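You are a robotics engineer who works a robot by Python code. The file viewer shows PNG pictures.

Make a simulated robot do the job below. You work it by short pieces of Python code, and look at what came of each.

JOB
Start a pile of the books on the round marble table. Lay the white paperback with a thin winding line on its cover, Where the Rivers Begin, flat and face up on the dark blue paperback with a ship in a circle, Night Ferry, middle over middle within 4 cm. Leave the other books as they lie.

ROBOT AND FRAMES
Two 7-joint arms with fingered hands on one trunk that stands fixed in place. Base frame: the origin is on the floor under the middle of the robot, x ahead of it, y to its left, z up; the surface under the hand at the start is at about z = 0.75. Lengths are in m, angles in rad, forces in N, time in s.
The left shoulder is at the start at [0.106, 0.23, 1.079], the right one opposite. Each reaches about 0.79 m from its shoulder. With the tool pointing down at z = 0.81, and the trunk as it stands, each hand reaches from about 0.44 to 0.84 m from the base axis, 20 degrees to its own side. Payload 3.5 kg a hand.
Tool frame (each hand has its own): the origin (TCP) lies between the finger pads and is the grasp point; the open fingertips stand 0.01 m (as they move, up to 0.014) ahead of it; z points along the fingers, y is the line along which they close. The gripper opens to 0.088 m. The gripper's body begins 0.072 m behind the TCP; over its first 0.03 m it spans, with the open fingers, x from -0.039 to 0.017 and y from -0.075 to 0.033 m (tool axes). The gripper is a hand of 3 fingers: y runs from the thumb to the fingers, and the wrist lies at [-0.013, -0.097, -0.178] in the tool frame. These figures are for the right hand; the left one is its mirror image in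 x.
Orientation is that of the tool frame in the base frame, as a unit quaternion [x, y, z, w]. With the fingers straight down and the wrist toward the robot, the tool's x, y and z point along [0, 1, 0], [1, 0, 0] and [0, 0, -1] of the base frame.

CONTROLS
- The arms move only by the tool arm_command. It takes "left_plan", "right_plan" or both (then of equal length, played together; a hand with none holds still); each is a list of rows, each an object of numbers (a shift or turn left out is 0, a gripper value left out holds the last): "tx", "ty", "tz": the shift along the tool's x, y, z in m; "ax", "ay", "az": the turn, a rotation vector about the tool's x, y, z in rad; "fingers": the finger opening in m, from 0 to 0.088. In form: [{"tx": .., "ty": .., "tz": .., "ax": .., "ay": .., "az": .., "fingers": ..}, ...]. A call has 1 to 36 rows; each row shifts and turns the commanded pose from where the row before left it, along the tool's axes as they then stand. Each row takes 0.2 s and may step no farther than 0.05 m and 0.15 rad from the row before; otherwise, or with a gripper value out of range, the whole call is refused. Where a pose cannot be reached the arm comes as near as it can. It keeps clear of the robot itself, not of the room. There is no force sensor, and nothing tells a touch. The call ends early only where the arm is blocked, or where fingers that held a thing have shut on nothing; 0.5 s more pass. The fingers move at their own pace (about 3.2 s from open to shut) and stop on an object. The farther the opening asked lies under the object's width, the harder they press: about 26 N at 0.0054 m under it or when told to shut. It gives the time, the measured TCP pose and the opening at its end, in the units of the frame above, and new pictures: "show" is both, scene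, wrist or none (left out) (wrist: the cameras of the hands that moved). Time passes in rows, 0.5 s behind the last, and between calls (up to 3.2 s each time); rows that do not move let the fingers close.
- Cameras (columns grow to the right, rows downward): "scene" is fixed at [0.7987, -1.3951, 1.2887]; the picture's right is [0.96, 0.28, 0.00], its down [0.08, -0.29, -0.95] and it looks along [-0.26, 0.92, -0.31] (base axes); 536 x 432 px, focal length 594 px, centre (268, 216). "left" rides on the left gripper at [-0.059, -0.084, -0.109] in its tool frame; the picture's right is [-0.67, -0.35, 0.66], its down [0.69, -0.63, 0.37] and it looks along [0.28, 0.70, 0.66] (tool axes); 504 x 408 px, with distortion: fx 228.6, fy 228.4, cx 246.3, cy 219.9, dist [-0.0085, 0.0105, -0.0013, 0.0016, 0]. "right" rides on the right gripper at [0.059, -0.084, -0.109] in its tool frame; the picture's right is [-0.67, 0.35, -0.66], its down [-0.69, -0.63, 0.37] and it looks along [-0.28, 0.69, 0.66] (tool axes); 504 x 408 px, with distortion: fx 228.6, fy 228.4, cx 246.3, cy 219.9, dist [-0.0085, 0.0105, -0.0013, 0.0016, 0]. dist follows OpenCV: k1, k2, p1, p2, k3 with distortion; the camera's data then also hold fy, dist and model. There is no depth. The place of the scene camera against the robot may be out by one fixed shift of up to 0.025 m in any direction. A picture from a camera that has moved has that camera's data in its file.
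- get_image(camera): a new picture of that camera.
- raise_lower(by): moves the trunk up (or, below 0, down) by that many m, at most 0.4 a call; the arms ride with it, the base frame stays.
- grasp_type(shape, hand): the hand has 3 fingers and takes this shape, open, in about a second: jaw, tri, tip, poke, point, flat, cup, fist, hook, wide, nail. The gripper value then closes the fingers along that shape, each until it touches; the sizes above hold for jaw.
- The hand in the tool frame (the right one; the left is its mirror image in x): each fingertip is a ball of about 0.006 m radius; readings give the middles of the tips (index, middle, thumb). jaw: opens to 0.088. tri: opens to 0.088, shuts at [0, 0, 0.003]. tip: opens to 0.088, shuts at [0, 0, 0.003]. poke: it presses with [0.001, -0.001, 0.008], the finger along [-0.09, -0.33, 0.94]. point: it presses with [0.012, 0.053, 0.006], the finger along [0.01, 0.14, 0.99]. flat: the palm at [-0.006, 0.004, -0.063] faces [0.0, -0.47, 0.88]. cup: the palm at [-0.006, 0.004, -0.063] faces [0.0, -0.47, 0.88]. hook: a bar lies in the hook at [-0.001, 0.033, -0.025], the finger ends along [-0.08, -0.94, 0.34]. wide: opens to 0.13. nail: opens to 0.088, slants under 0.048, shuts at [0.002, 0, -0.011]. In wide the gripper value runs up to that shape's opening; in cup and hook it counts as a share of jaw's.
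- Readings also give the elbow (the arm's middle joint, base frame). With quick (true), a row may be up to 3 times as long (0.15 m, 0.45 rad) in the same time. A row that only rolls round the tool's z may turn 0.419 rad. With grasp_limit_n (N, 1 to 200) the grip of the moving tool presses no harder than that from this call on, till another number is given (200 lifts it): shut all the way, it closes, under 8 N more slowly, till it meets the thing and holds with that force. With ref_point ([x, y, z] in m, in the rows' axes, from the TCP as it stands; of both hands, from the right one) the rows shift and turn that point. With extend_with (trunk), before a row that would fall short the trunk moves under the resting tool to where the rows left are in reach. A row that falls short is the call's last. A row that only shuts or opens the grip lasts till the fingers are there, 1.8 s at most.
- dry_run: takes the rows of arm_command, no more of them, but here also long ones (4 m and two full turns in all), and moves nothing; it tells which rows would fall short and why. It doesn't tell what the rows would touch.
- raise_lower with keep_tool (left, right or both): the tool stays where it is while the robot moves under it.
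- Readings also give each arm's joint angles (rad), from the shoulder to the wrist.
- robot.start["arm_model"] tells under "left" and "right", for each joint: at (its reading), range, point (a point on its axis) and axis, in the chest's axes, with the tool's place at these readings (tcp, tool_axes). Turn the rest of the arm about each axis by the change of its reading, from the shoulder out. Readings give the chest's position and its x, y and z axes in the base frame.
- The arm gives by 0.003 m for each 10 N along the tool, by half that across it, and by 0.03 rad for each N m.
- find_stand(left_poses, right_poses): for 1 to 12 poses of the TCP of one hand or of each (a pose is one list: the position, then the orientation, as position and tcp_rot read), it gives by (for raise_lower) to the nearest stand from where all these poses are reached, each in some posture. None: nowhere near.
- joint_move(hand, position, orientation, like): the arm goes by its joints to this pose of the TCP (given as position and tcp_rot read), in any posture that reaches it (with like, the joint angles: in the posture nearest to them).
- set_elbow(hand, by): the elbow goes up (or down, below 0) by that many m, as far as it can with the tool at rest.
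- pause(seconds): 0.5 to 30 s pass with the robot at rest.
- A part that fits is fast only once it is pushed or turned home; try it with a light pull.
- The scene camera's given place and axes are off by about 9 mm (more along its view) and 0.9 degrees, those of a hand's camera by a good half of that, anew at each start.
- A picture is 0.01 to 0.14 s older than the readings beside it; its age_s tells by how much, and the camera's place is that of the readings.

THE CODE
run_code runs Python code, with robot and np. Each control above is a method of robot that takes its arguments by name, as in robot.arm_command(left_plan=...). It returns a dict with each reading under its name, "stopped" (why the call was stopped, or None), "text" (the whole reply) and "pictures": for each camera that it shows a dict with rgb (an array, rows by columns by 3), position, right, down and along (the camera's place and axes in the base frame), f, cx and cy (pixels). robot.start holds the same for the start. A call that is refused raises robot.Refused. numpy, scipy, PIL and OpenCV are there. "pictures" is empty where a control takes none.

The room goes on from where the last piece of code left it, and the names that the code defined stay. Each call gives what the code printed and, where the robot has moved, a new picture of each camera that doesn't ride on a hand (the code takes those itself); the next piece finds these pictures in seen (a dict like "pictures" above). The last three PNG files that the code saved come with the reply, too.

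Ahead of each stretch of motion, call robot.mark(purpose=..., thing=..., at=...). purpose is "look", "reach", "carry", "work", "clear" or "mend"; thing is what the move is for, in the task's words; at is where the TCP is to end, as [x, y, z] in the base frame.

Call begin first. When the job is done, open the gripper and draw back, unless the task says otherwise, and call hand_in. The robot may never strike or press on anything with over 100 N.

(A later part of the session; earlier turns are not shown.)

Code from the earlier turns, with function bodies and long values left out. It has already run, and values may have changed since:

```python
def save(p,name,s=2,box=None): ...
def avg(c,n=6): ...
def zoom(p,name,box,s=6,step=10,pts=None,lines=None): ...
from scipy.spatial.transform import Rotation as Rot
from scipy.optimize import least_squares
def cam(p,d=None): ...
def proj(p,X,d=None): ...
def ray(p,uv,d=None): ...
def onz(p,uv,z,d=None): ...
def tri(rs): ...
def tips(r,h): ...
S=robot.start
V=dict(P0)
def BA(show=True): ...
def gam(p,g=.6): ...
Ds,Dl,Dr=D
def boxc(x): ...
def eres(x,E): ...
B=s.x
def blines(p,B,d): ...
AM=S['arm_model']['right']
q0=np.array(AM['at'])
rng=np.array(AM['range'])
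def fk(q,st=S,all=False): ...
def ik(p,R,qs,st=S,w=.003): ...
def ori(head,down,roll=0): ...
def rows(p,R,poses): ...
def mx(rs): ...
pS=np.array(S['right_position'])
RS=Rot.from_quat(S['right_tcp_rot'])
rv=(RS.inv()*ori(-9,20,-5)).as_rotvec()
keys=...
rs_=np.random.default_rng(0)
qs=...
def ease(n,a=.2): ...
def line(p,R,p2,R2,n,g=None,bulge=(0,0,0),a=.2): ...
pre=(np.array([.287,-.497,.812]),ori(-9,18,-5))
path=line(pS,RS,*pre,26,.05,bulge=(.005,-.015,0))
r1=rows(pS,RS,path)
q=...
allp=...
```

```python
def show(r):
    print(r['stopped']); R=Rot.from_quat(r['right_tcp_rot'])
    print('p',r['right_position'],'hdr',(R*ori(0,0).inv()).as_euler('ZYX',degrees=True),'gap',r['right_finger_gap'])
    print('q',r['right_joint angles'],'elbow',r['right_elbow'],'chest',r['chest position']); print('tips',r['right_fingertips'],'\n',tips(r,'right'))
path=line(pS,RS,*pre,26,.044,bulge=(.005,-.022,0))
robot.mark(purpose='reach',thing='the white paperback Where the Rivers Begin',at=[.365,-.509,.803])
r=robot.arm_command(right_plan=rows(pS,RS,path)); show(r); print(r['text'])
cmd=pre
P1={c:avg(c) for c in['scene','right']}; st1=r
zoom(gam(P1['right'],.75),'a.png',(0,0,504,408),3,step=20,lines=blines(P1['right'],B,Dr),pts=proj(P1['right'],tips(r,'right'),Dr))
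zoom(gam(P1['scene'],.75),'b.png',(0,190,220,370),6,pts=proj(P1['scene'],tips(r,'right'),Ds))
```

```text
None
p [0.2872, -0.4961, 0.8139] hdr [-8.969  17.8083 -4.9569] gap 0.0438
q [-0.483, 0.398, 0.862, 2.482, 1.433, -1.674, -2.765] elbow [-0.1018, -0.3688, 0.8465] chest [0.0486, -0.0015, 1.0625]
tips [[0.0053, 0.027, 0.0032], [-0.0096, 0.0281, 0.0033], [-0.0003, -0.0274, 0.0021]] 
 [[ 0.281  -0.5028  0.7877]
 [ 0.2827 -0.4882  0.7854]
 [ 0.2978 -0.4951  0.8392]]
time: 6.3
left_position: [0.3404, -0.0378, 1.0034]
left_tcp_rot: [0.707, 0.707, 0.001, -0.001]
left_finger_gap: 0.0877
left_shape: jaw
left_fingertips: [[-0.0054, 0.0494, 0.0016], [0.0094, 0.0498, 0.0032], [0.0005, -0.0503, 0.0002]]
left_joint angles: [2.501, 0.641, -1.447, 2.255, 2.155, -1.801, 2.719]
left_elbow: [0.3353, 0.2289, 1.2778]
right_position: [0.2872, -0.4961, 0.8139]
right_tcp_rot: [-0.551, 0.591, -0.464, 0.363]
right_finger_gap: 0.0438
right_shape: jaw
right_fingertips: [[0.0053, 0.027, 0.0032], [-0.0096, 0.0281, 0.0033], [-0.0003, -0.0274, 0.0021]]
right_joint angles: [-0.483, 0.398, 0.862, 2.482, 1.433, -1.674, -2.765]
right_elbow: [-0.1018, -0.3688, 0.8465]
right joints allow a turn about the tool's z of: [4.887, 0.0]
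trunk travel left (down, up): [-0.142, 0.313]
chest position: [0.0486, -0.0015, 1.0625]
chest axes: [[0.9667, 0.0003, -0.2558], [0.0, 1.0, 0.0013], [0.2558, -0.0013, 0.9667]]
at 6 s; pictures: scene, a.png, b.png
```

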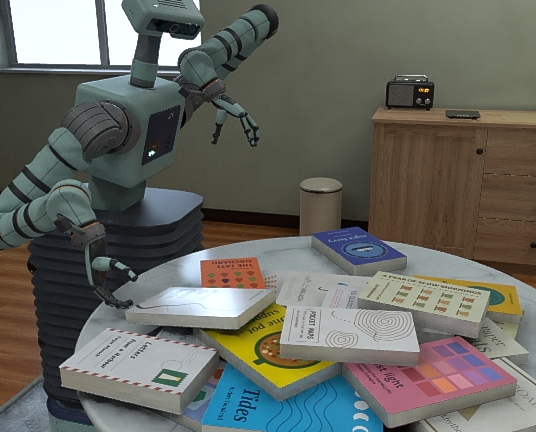

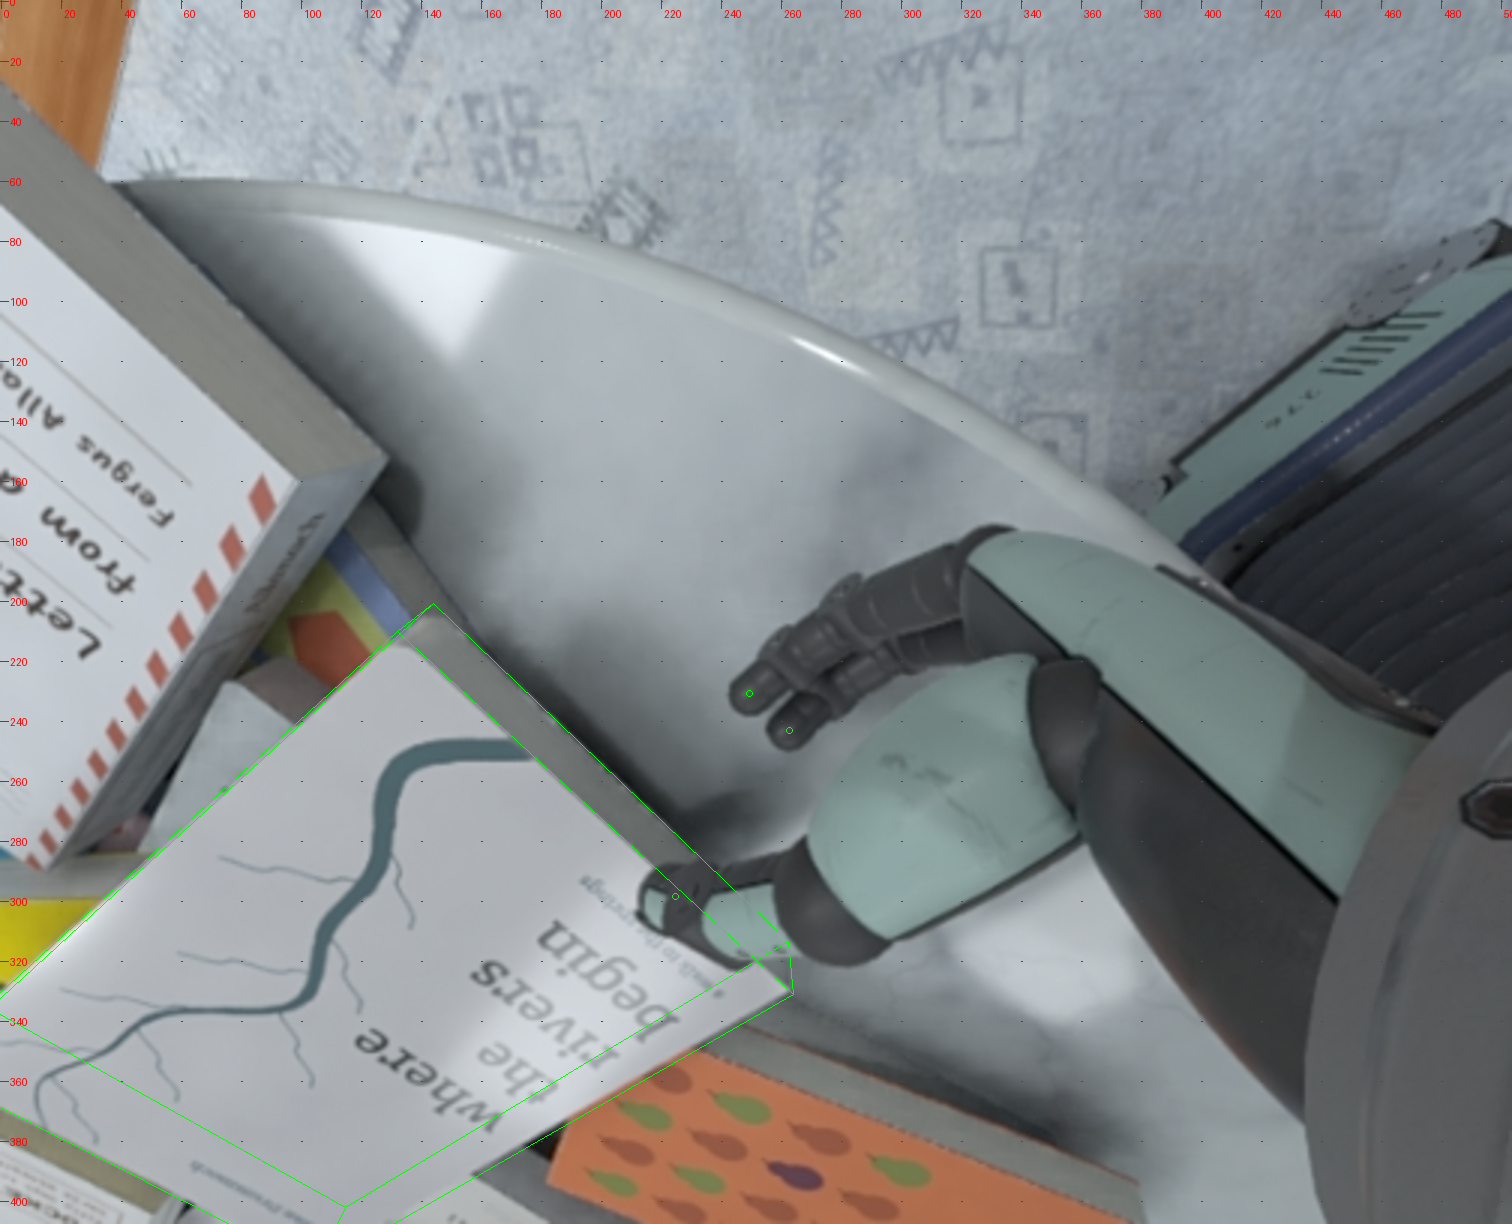

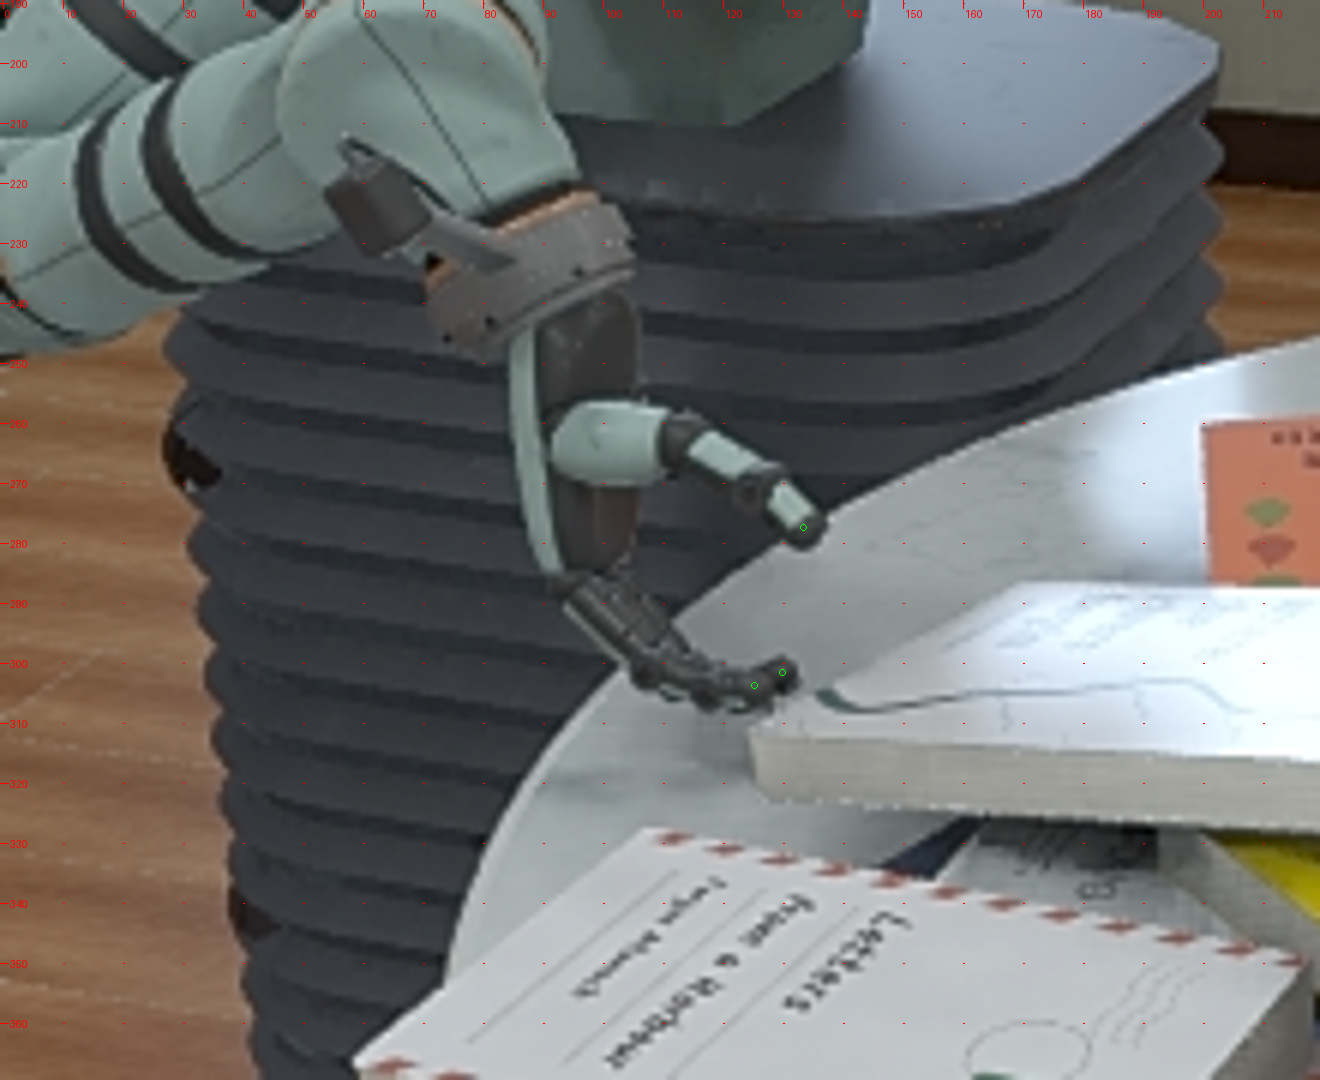

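```python
zoom(gam(P1['right'],.55),'a.png',(30,140,270,320),6)
p=P1['right']
print('blue top',[onz(p,uv,.77,Dr) for uv in[(115,174),(138,203)]])
print('blue bot',[onz(p,uv,.75,Dr) for uv in[(124,167),(157,212)]])
for z in(.78,.79): print('white',[onz(p,uv,z,Dr) for uv in[(75,226),(98,241),(47,282)]],[onz(V['scene'],uv,z,Ds) for uv in[(162.5,326),(154.5,335.5)]])
Rt=Rot.from_quat(r['right_tcp_rot']); pt=np.array(r['right_position'])
def toolpt(uv,x,P=P1['scene'],d=Ds):
    t,v=ray(P,uv,d); t=Rt.inv().apply(t-pt); v=Rt.inv().apply(v); return t+v*(x-t[0])/v[0]
for n,uv,x in[('mcp out',(92,288),.012),('pip out',(106,304),.01),('dip out',(117,307.3),.007),('tip out',(123,308),.005),('pip in',(109,297),.01),('palm',(103,280),0),('thumb mcp in',(111,269),0),('thumb ip in',(123,274),0)]: print(n,toolpt(uv,x))
zoom(gam(P1['scene'],.6),'b.png',(75,235,150,320),14)
```

```text
blue top [array([ 0.334 , -0.6128,  0.77  ]), array([ 0.3423, -0.5846,  0.77  ])]
blue bot [array([ 0.3371, -0.6181,  0.75  ]), array([ 0.3529, -0.571 ,  0.75  ])]
white [array([ 0.4022, -0.617 ,  0.78  ]), array([ 0.3995, -0.5928,  0.78  ]), array([ 0.5042, -0.6162,  0.78  ])] [array([ 0.3766, -0.5491,  0.78  ]), array([ 0.3774, -0.5826,  0.78  ])]
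white [array([ 0.3893, -0.6118,  0.79  ]), array([ 0.3868, -0.5891,  0.79  ]), array([ 0.4847, -0.611 ,  0.79  ])] [array([ 0.3849, -0.5657,  0.79  ]), array([ 0.3857, -0.5985,  0.79  ])]
mcp out [ 0.012   0.0279 -0.0688]
pip out [ 0.01    0.045  -0.0327]
dip out [ 0.007   0.0415 -0.0104]
tip out [0.005  0.0377 0.001 ]
pip in [ 0.01    0.0282 -0.0303]
palm [ 0.      0.0089 -0.0576]
thumb mcp in [ 0.     -0.0205 -0.047 ]
thumb ip in [ 0.     -0.0235 -0.0202]
at 6 s; pictures: a.png, b.png
```

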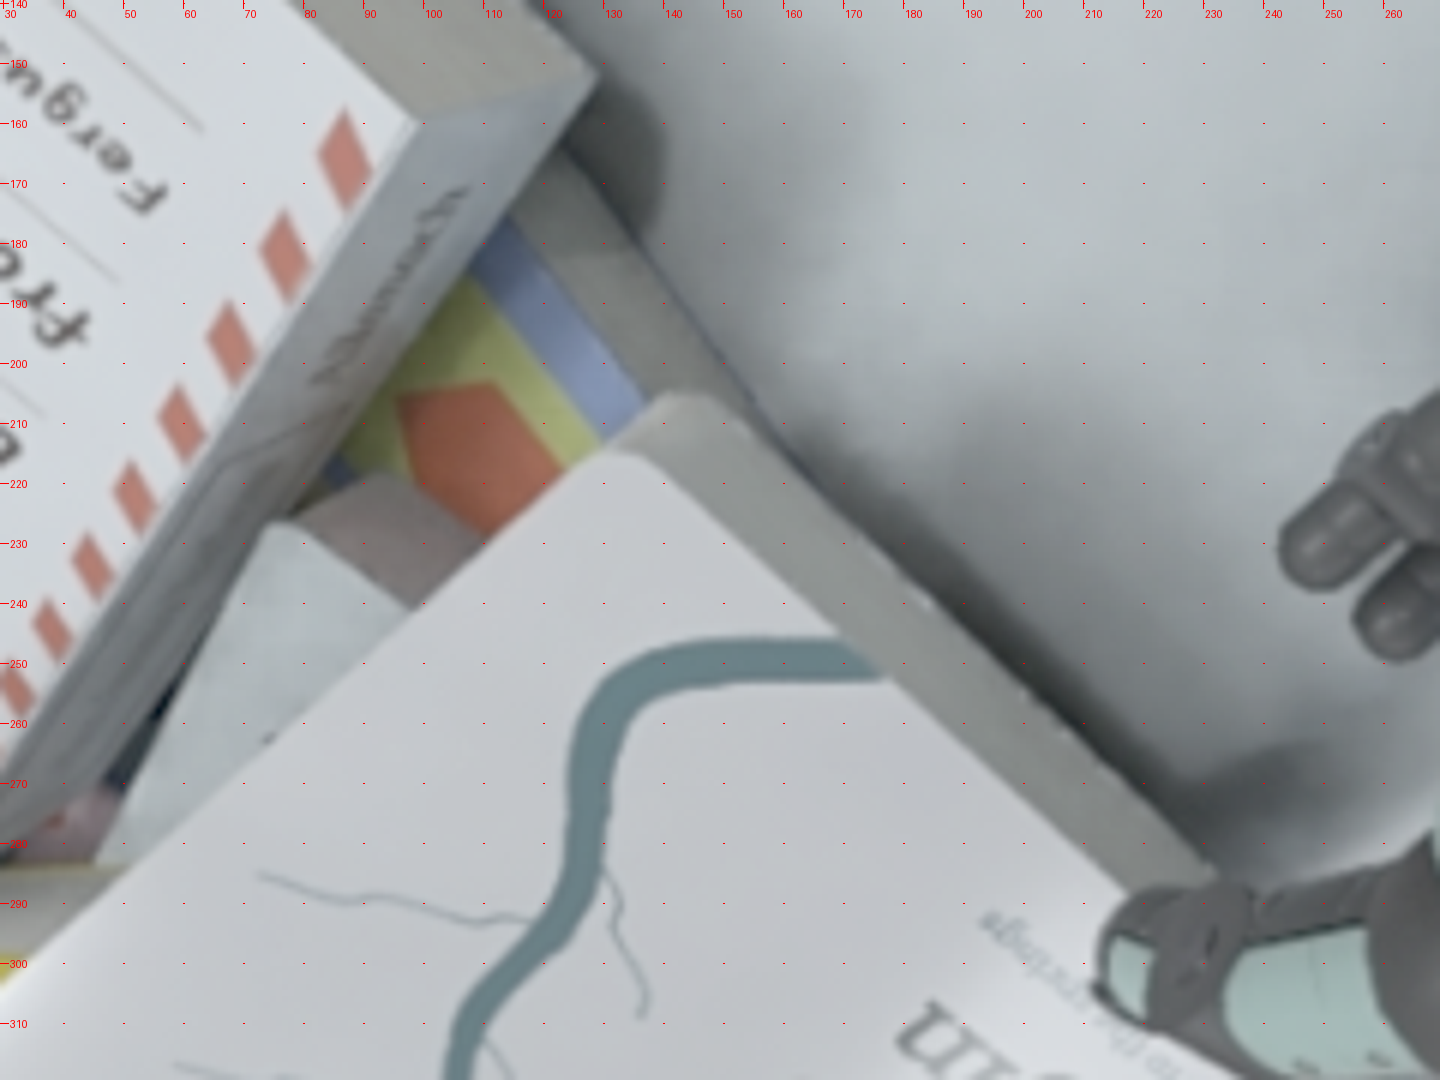

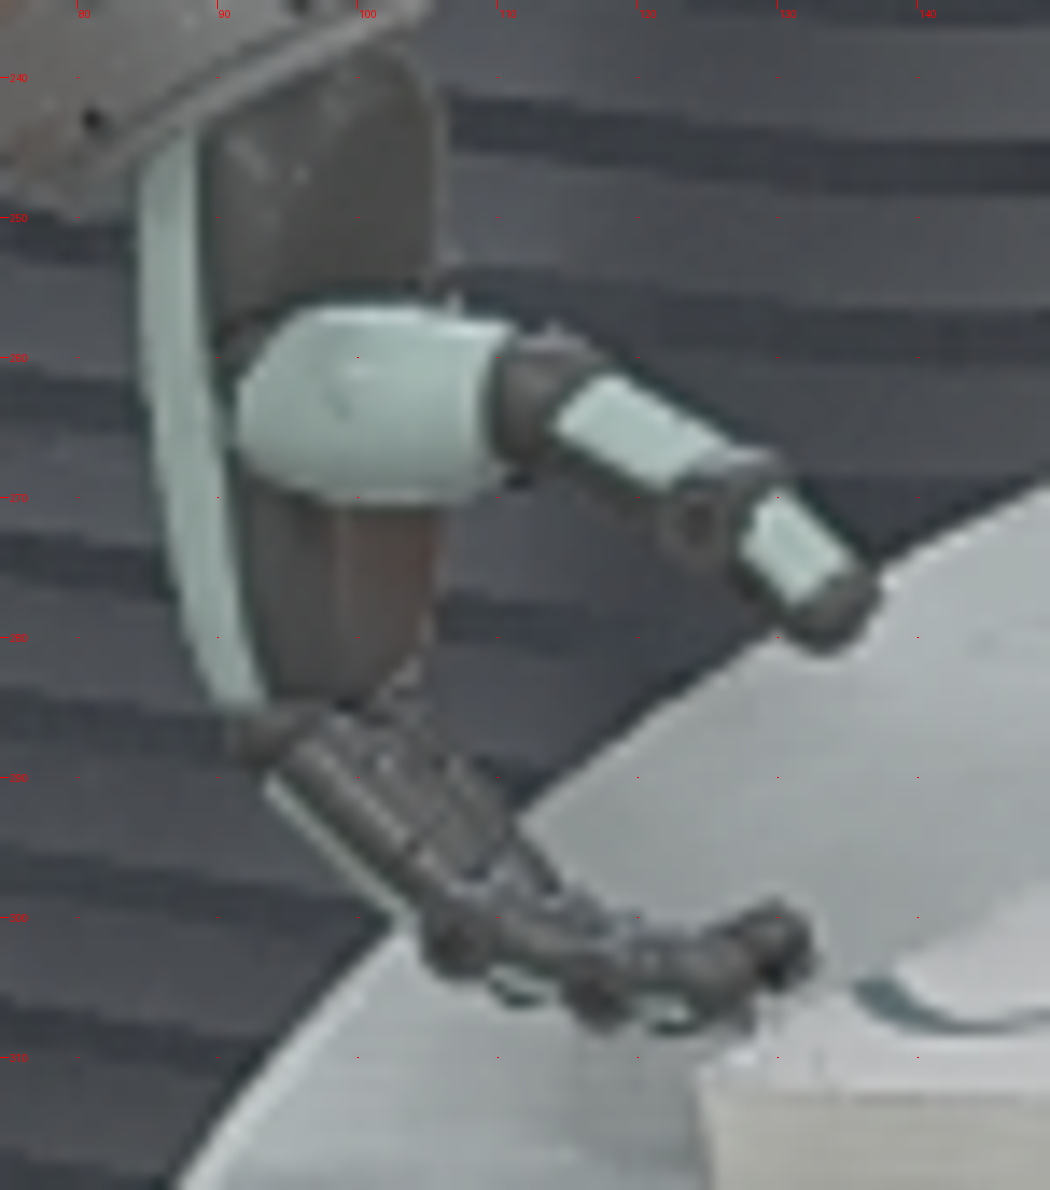

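```python
RB=Rot.from_rotvec(B[3:6]); 
def bookpt(ins,h=0): return B[:3]+RB.apply([-B[6]/2+ins,0,h])
ft=np.array([-.002,.0275,.0032])
def by_tip(ins,z,down):
    R=ori(-8.9,down,-5.1); t=bookpt(ins,-.02); t[2]=z; p=t-R.apply(ft*[0,1,1]); return p,R
way=[by_tip(-.025,.777,10),by_tip(-.003,.7745,2),by_tip(.018,.778,-4),by_tip(.036,.7825,-8)]
for p,R in way: print(p,'thumb in book',RB.inv().apply(p+R.apply([0,-.0274,.002])-B[:3]),'fing',RB.inv().apply(p+R.apply(ft)-B[:3]),p+R.apply(ft),'pip',(p+R.apply([-.01,.046,-.033]))[2])
gp=(bookpt(.033,.001),way[-1][1]); print(gp[0])
rest=[gp,(gp[0]+[-.005,.01,.07],ori(-9,-10,0)),(np.array([.59,-.115,.86]),ori(37,-8,0)),(np.array([.59,-.115,.79]),ori(37,14,0))]
d=robot.dry_run(right_plan=rows(*cmd,way+rest)); print({k:v for k,v in d.items() if k!='pictures'})
def sim(q,cur,ws,st):
    for w in ws:
        for p,R,_ in line(*cur,*w[:2],8): q,e=ik(p,R,q,st)
        cur=w[:2]; print(q.round(2),round(e,4),fk(q,st,True)[2][3])
qn=np.array(r['right_joint angles'])
sim(qn,cmd,way+rest,r)
for qq in ([-.75,.75,.75,2.46,1.25,-1.2,-2.6],[-.98,.95,.77,2.46,1.22,-1.02,-2.49]):
    q,e=ik(*cmd,np.array(qq),r); print('raised',q,fk(q,r,True)[2][3]); sim(q,cmd,way+rest,r)
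```

```text
[ 0.3095 -0.4999  0.8045] thumb in book [-0.1182 -0.0003  0.0374] fing [-0.1355  0.0015 -0.0148] [ 0.3078 -0.5001  0.7768] pip 0.7642638102786178
[ 0.3271 -0.5026  0.802 ] thumb in book [-0.1047  0.0001  0.0332] fing [-0.1145  0.0021 -0.0208] [ 0.3293 -0.5034  0.7743] pip 0.756459425706046
[ 0.3448 -0.5054  0.8051] thumb in book [-0.0893  0.      0.034 ] fing [-0.0935  0.0021 -0.0208] [ 0.3497 -0.5066  0.7778] pip 0.7562061650526207
[ 0.3604 -0.5078  0.8092] thumb in book [-0.0749 -0.0001  0.0356] fing [-0.0752  0.0019 -0.0193] [ 0.3673 -0.5094  0.7823] pip 0.75833421015716
[ 0.3609 -0.5085  0.8019]
{'stopped': None, 'text': 'every row is in reach\nright fingertips at the last pose, as now bent (base frame): [[0.59, -0.12, 0.764], [0.582, -0.109, 0.763], [0.597, -0.108, 0.817]]', 'every row is in reach': '', 'right fingertips at the last pose, as now bent (base frame)': [[0.59, -0.12, 0.764], [0.582, -0.109, 0.763], [0.597, -0.108, 0.817]]}
[-0.39  0.29  0.84  2.43  1.32 -1.54 -2.94] 0.0 [-0.0831 -0.3415  0.8169]
[-0.5   0.38  0.7   2.37  1.14 -1.11 -3.  ] 0.0 [-0.1076 -0.3613  0.8462]
[-0.53  0.45  0.62  2.32  1.02 -0.88 -3.  ] 0.0 [-0.1083 -0.3766  0.8568]
[-0.5   0.47  0.58  2.28  0.95 -0.77 -3.  ] 0.0 [-0.0998 -0.3831  0.8536]
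[-0.5   0.48  0.56  2.26  0.93 -0.73 -3.  ] 0.0 [-0.1004 -0.3851  0.8556]
[-0.57  0.57  0.71  2.41  1.09 -0.83 -2.82] 0.0 [-0.1104 -0.4081  0.8853]
[ 0.56  0.51 -0.24  2.04  0.99 -1.24 -2.78] 0.0 [ 0.2184 -0.3626  0.8016]
[ 0.69  0.54 -0.36  1.9   1.14 -1.61 -2.57] 0.0 [ 0.254  -0.3607  0.8213]
raised [-0.7974  0.7346  0.7459  2.459   1.2743 -1.1994 -2.6336] [-0.1344 -0.4356  0.9587]
[-0.69  0.63  0.67  2.41  1.13 -1.08 -2.74] 0.0 [-0.1286 -0.4167  0.9183]
[-0.62  0.54  0.62  2.36  1.03 -0.93 -2.87] 0.0 [-0.1228 -0.396   0.8878]
[-0.56  0.49  0.59  2.32  0.98 -0.83 -2.96] 0.0 [-0.112  -0.3867  0.868 ]
[-0.5   0.47  0.58  2.28  0.95 -0.77 -3.  ] 0.0 [-0.1001 -0.3839  0.8544]
[-0.5   0.48  0.56  2.26  0.93 -0.73 -3.  ] 0.0 [-0.1004 -0.3851  0.8556]
[-0.57  0.57  0.71  2.41  1.09 -0.83 -2.82] 0.0 [-0.1104 -0.4081  0.8853]
[ 0.56  0.51 -0.24  2.04  0.99 -1.24 -2.78] 0.0 [ 0.2184 -0.3626  0.8016]
[ 0.69  0.54 -0.36  1.9   1.14 -1.61 -2.57] 0.0 [ 0.254  -0.3607  0.8213]
raised [-0.9568  0.8989  0.7247  2.4509  1.1605 -0.9773 -2.5316] [-0.1287 -0.4606  1.017 ]
[-0.83  0.81  0.62  2.41  1.   -0.88 -2.59] 0.0 [-0.1279 -0.4484  0.9727]
[-0.73  0.71  0.55  2.36  0.88 -0.76 -2.68] 0.0 [-0.1264 -0.4313  0.9362]
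[-0.66  0.66  0.52  2.31  0.8  -0.67 -2.74] 0.0 [-0.1182 -0.4225  0.9113]
[-0.59  0.64  0.5   2.28  0.76 -0.62 -2.77] 0.0 [-0.1078 -0.4193  0.8943]
[-0.59  0.63  0.49  2.26  0.75 -0.6  -2.78] 0.0 [-0.1067 -0.4176  0.8912]
[-0.69  0.71  0.66  2.4   0.93 -0.66 -2.65] 0.0 [-0.1183 -0.4357  0.93  ]
[ 0.6   0.65 -0.35  2.05  0.96 -1.13 -2.68] 0.0 [ 0.2287 -0.3935  0.8253]
[ 0.75  0.67 -0.49  1.91  1.16 -1.49 -2.5 ] 0.0 [ 0.2659 -0.3874  0.8467]
at 6 s; pictures: scene
```

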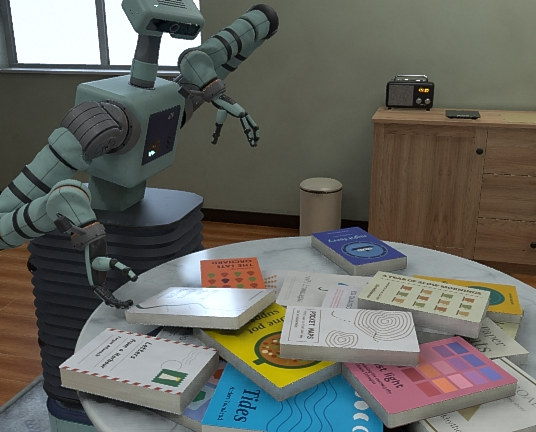

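```python
from scipy.interpolate import PchipInterpolator
def hdr(R): return (R*ori(0,0).inv()).as_euler('ZYX',degrees=True)
def spline(ws,n,a=.25,wr=.1):
    A=np.array([np.r_[w[0],hdr(w[1])] for w in ws]); dA=np.diff(A,axis=0)
    s=np.r_[0,np.cumsum(np.sqrt((dA[:,:3]**2).sum(1)+((np.radians(dA[:,3:])*wr)**2).sum(1)))]; f=PchipInterpolator(s/s[-1],A)
    return [(v[:3],ori(*v[3:])) for v in f(ease(n,a))]
def meas(r): return np.array(r['right_position']),Rot.from_quat(r['right_tcp_rot'])
cur=((cmd[0]+meas(r)[0])/2,cmd[1])
path=spline([cur]+way,12); rr=rows(*cur,path); print(mx(rr))
d=robot.dry_run(right_plan=rr); print(d['text'])
if d['text'].startswith('every row'):
    r=robot.arm_command(right_plan=rr); show(r); cmd=way[-1]
def look(r,B=None,box=(60,220,300,370),s=6):
    P={c:avg(c) for c in['scene','right']}
    zoom(gam(P['right'],.75),'a.png',(0,0,504,408),3,step=20,lines=None if B is None else blines(P['right'],B,Dr),pts=proj(P['right'],tips(r,'right'),Dr))
    zoom(gam(P['scene'],.75),'b.png',box,s,pts=proj(P['scene'],tips(r,'right'),Ds),lines=None if B is None else blines(P['scene'],B,Ds))
    return P
P2=look(r,B)
```

```text
(np.float64(0.008054752521235933), np.float64(0.05757703169077594), 12)
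every row is in reach
right fingertips at the last pose, as now bent (base frame): [[0.366, -0.515, 0.783], [0.368, -0.502, 0.781], [0.359, -0.504, 0.837]]
None
p [0.3604, -0.5084, 0.8082] hdr [-9.0644 -8.2453 -5.2255] gap 0.0438
q [-0.524, 0.487, 0.559, 2.286, 0.908, -0.723, -2.979] elbow [-0.1056, -0.3873, 0.8601] chest [0.0504, -0.0018, 1.0628]
tips [[0.0053, 0.027, 0.0032], [-0.0096, 0.0281, 0.0033], [-0.0003, -0.0274, 0.0021]] 
 [[ 0.366  -0.5171  0.7825]
 [ 0.3688 -0.5027  0.7801]
 [ 0.359  -0.5054  0.8355]]
at 9 s; pictures: scene, a.png, b.png
```

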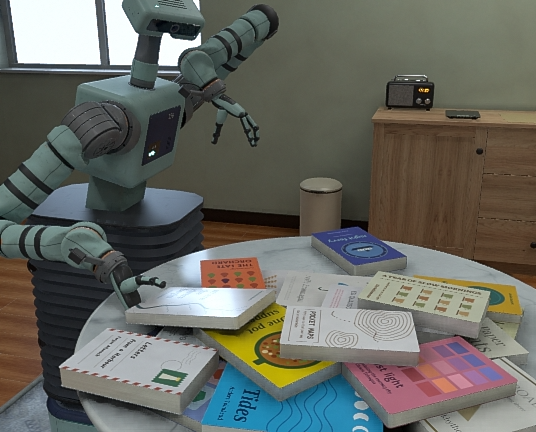

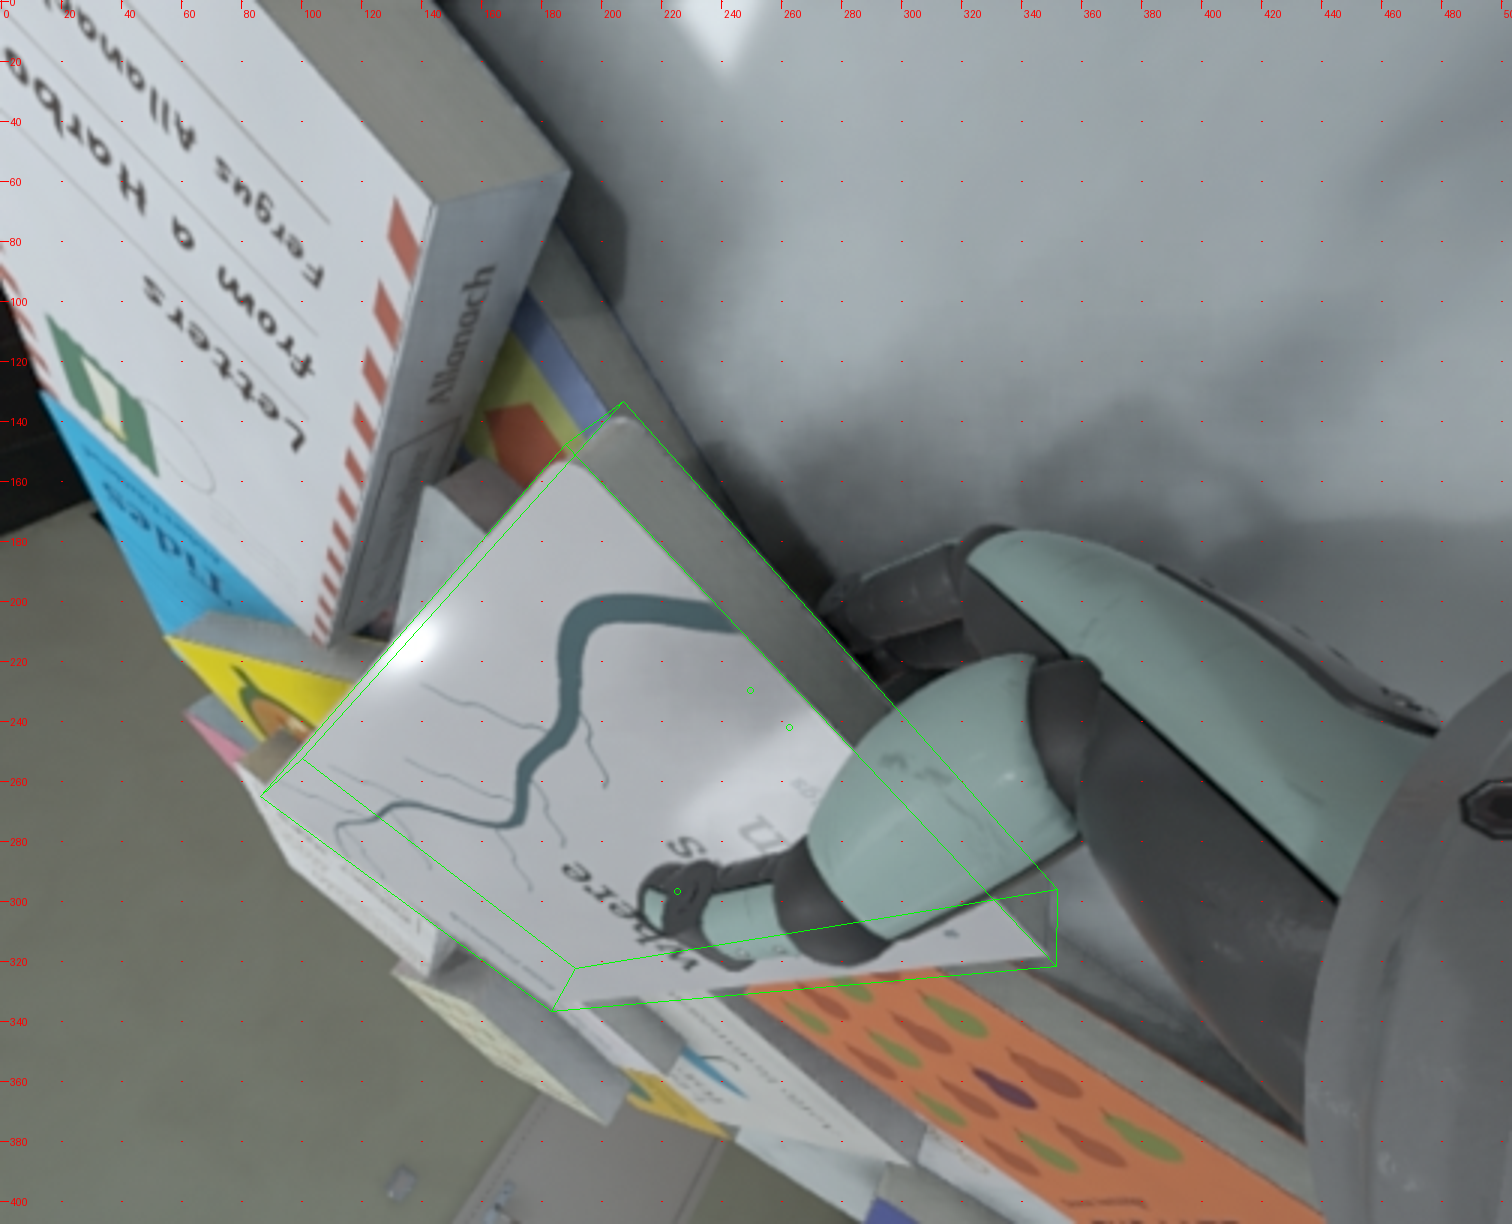

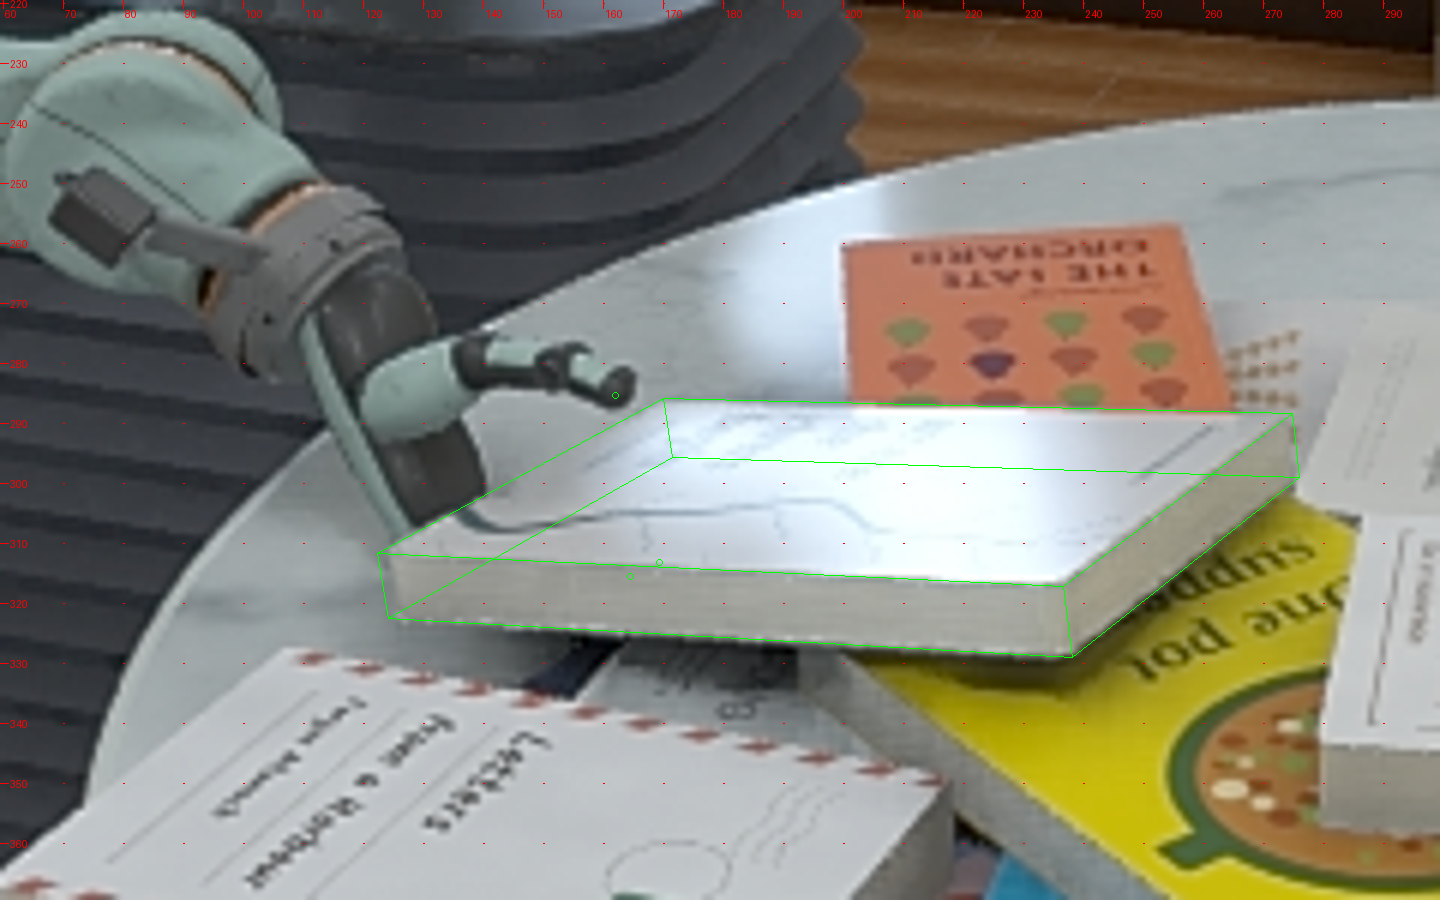

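```python
r=robot.arm_command(right_plan=[dict(ty=.002,tz=.0005,fingers=0.0)]*3+[dict(fingers=0.0)]*3); show(r)
P3=look(r,B)
```

```text
None
p [0.362, -0.5076, 0.802] hdr [-8.7746 -8.2824 -5.1832] gap 0.0175
q [-0.548, 0.543, 0.513, 2.265, 0.826, -0.653, -2.906] elbow [-0.1051, -0.3957, 0.8724] chest [0.0504, -0.0019, 1.0627]
tips [[0.0047, 0.0158, 0.0026], [-0.009, 0.0155, 0.0038], [-0.0002, -0.0138, 0.0021]] 
 [[ 0.3658 -0.5144  0.7872]
 [ 0.3692 -0.5011  0.7865]
 [ 0.3623 -0.5062  0.8159]]
at 11 s; pictures: scene, a.png, b.png
```

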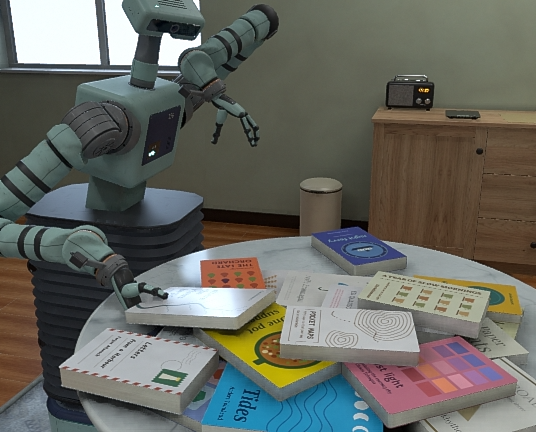

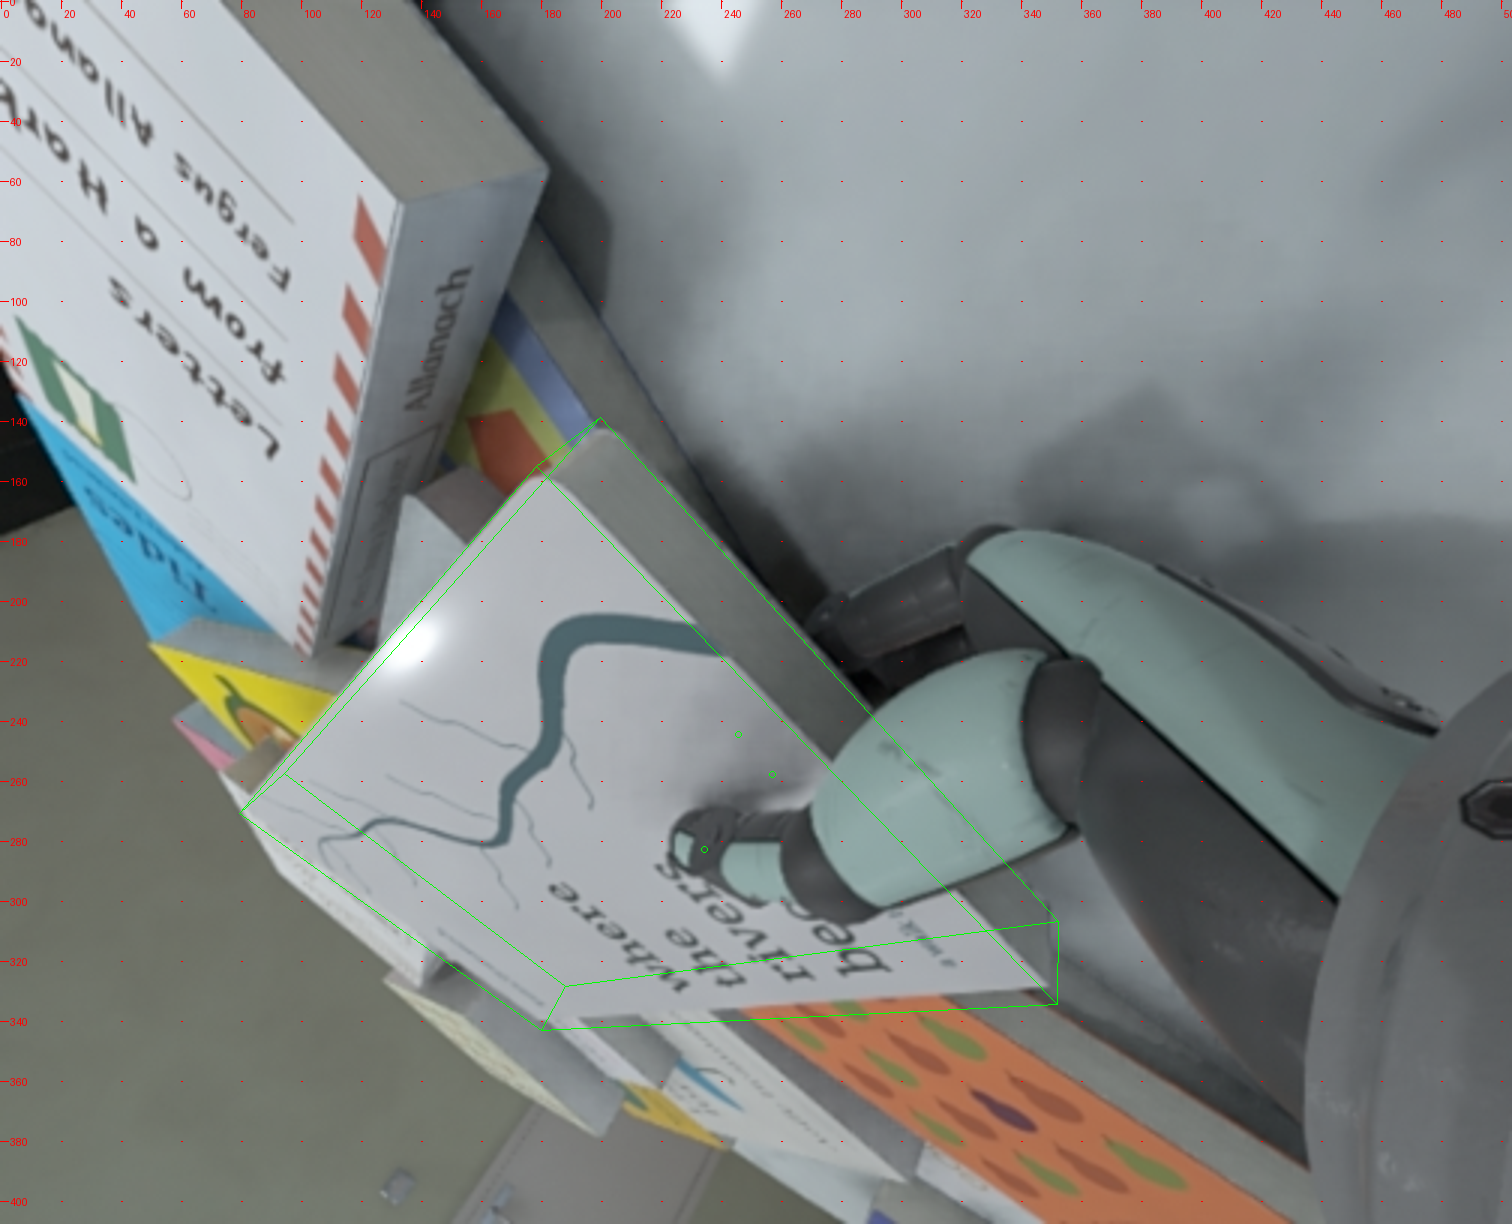

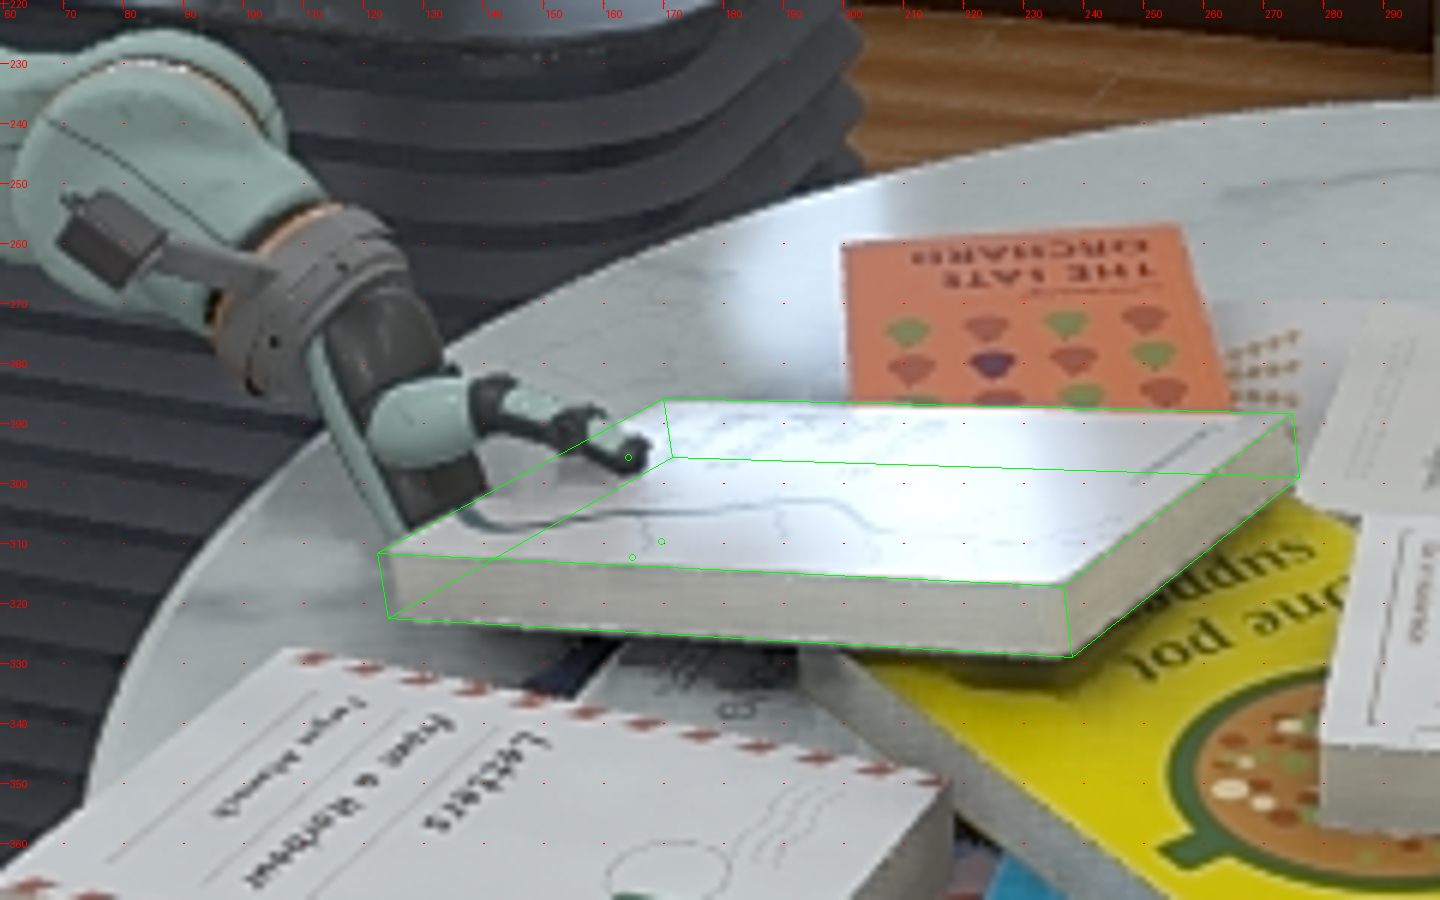

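```python
robot.mark(purpose='carry',thing='the white paperback Where the Rivers Begin, onto Night Ferry',at=[.585,-.118,.792])
cur=meas(r); grasp=cur
path=line(*cur,cur[0]+[0,.003,.05],ori(-8,-9,-3),8,a=.4)
r=robot.arm_command(right_plan=rows(*cur,path)); show(r)
def carryB(B,a,b):
    dR=b[1]*a[1].inv(); return np.r_[b[0]+dR.apply(B[:3]-a[0]),(dR*Rot.from_rotvec(B[3:6])).as_rotvec(),B[6:]]
P4=look(r,carryB(B,grasp,meas(r)),box=(60,190,320,370),s=5)
```

```text
None
p [0.3625, -0.5055, 0.8526] hdr [-7.8869 -8.7665 -2.9078] gap 0.0137
q [-0.682, 0.744, 0.593, 2.354, 0.822, -0.614, -2.646] elbow [-0.1076, -0.441, 0.9323] chest [0.0506, -0.0023, 1.0627]
tips [[0.007, 0.0131, 0.0024], [-0.0094, 0.0133, 0.0019], [0.0008, -0.013, 0.0024]] 
 [[ 0.3657 -0.5137  0.8404]
 [ 0.3676 -0.4974  0.8393]
 [ 0.3629 -0.5057  0.8658]]
at 13 s; pictures: scene, a.png, b.png
```

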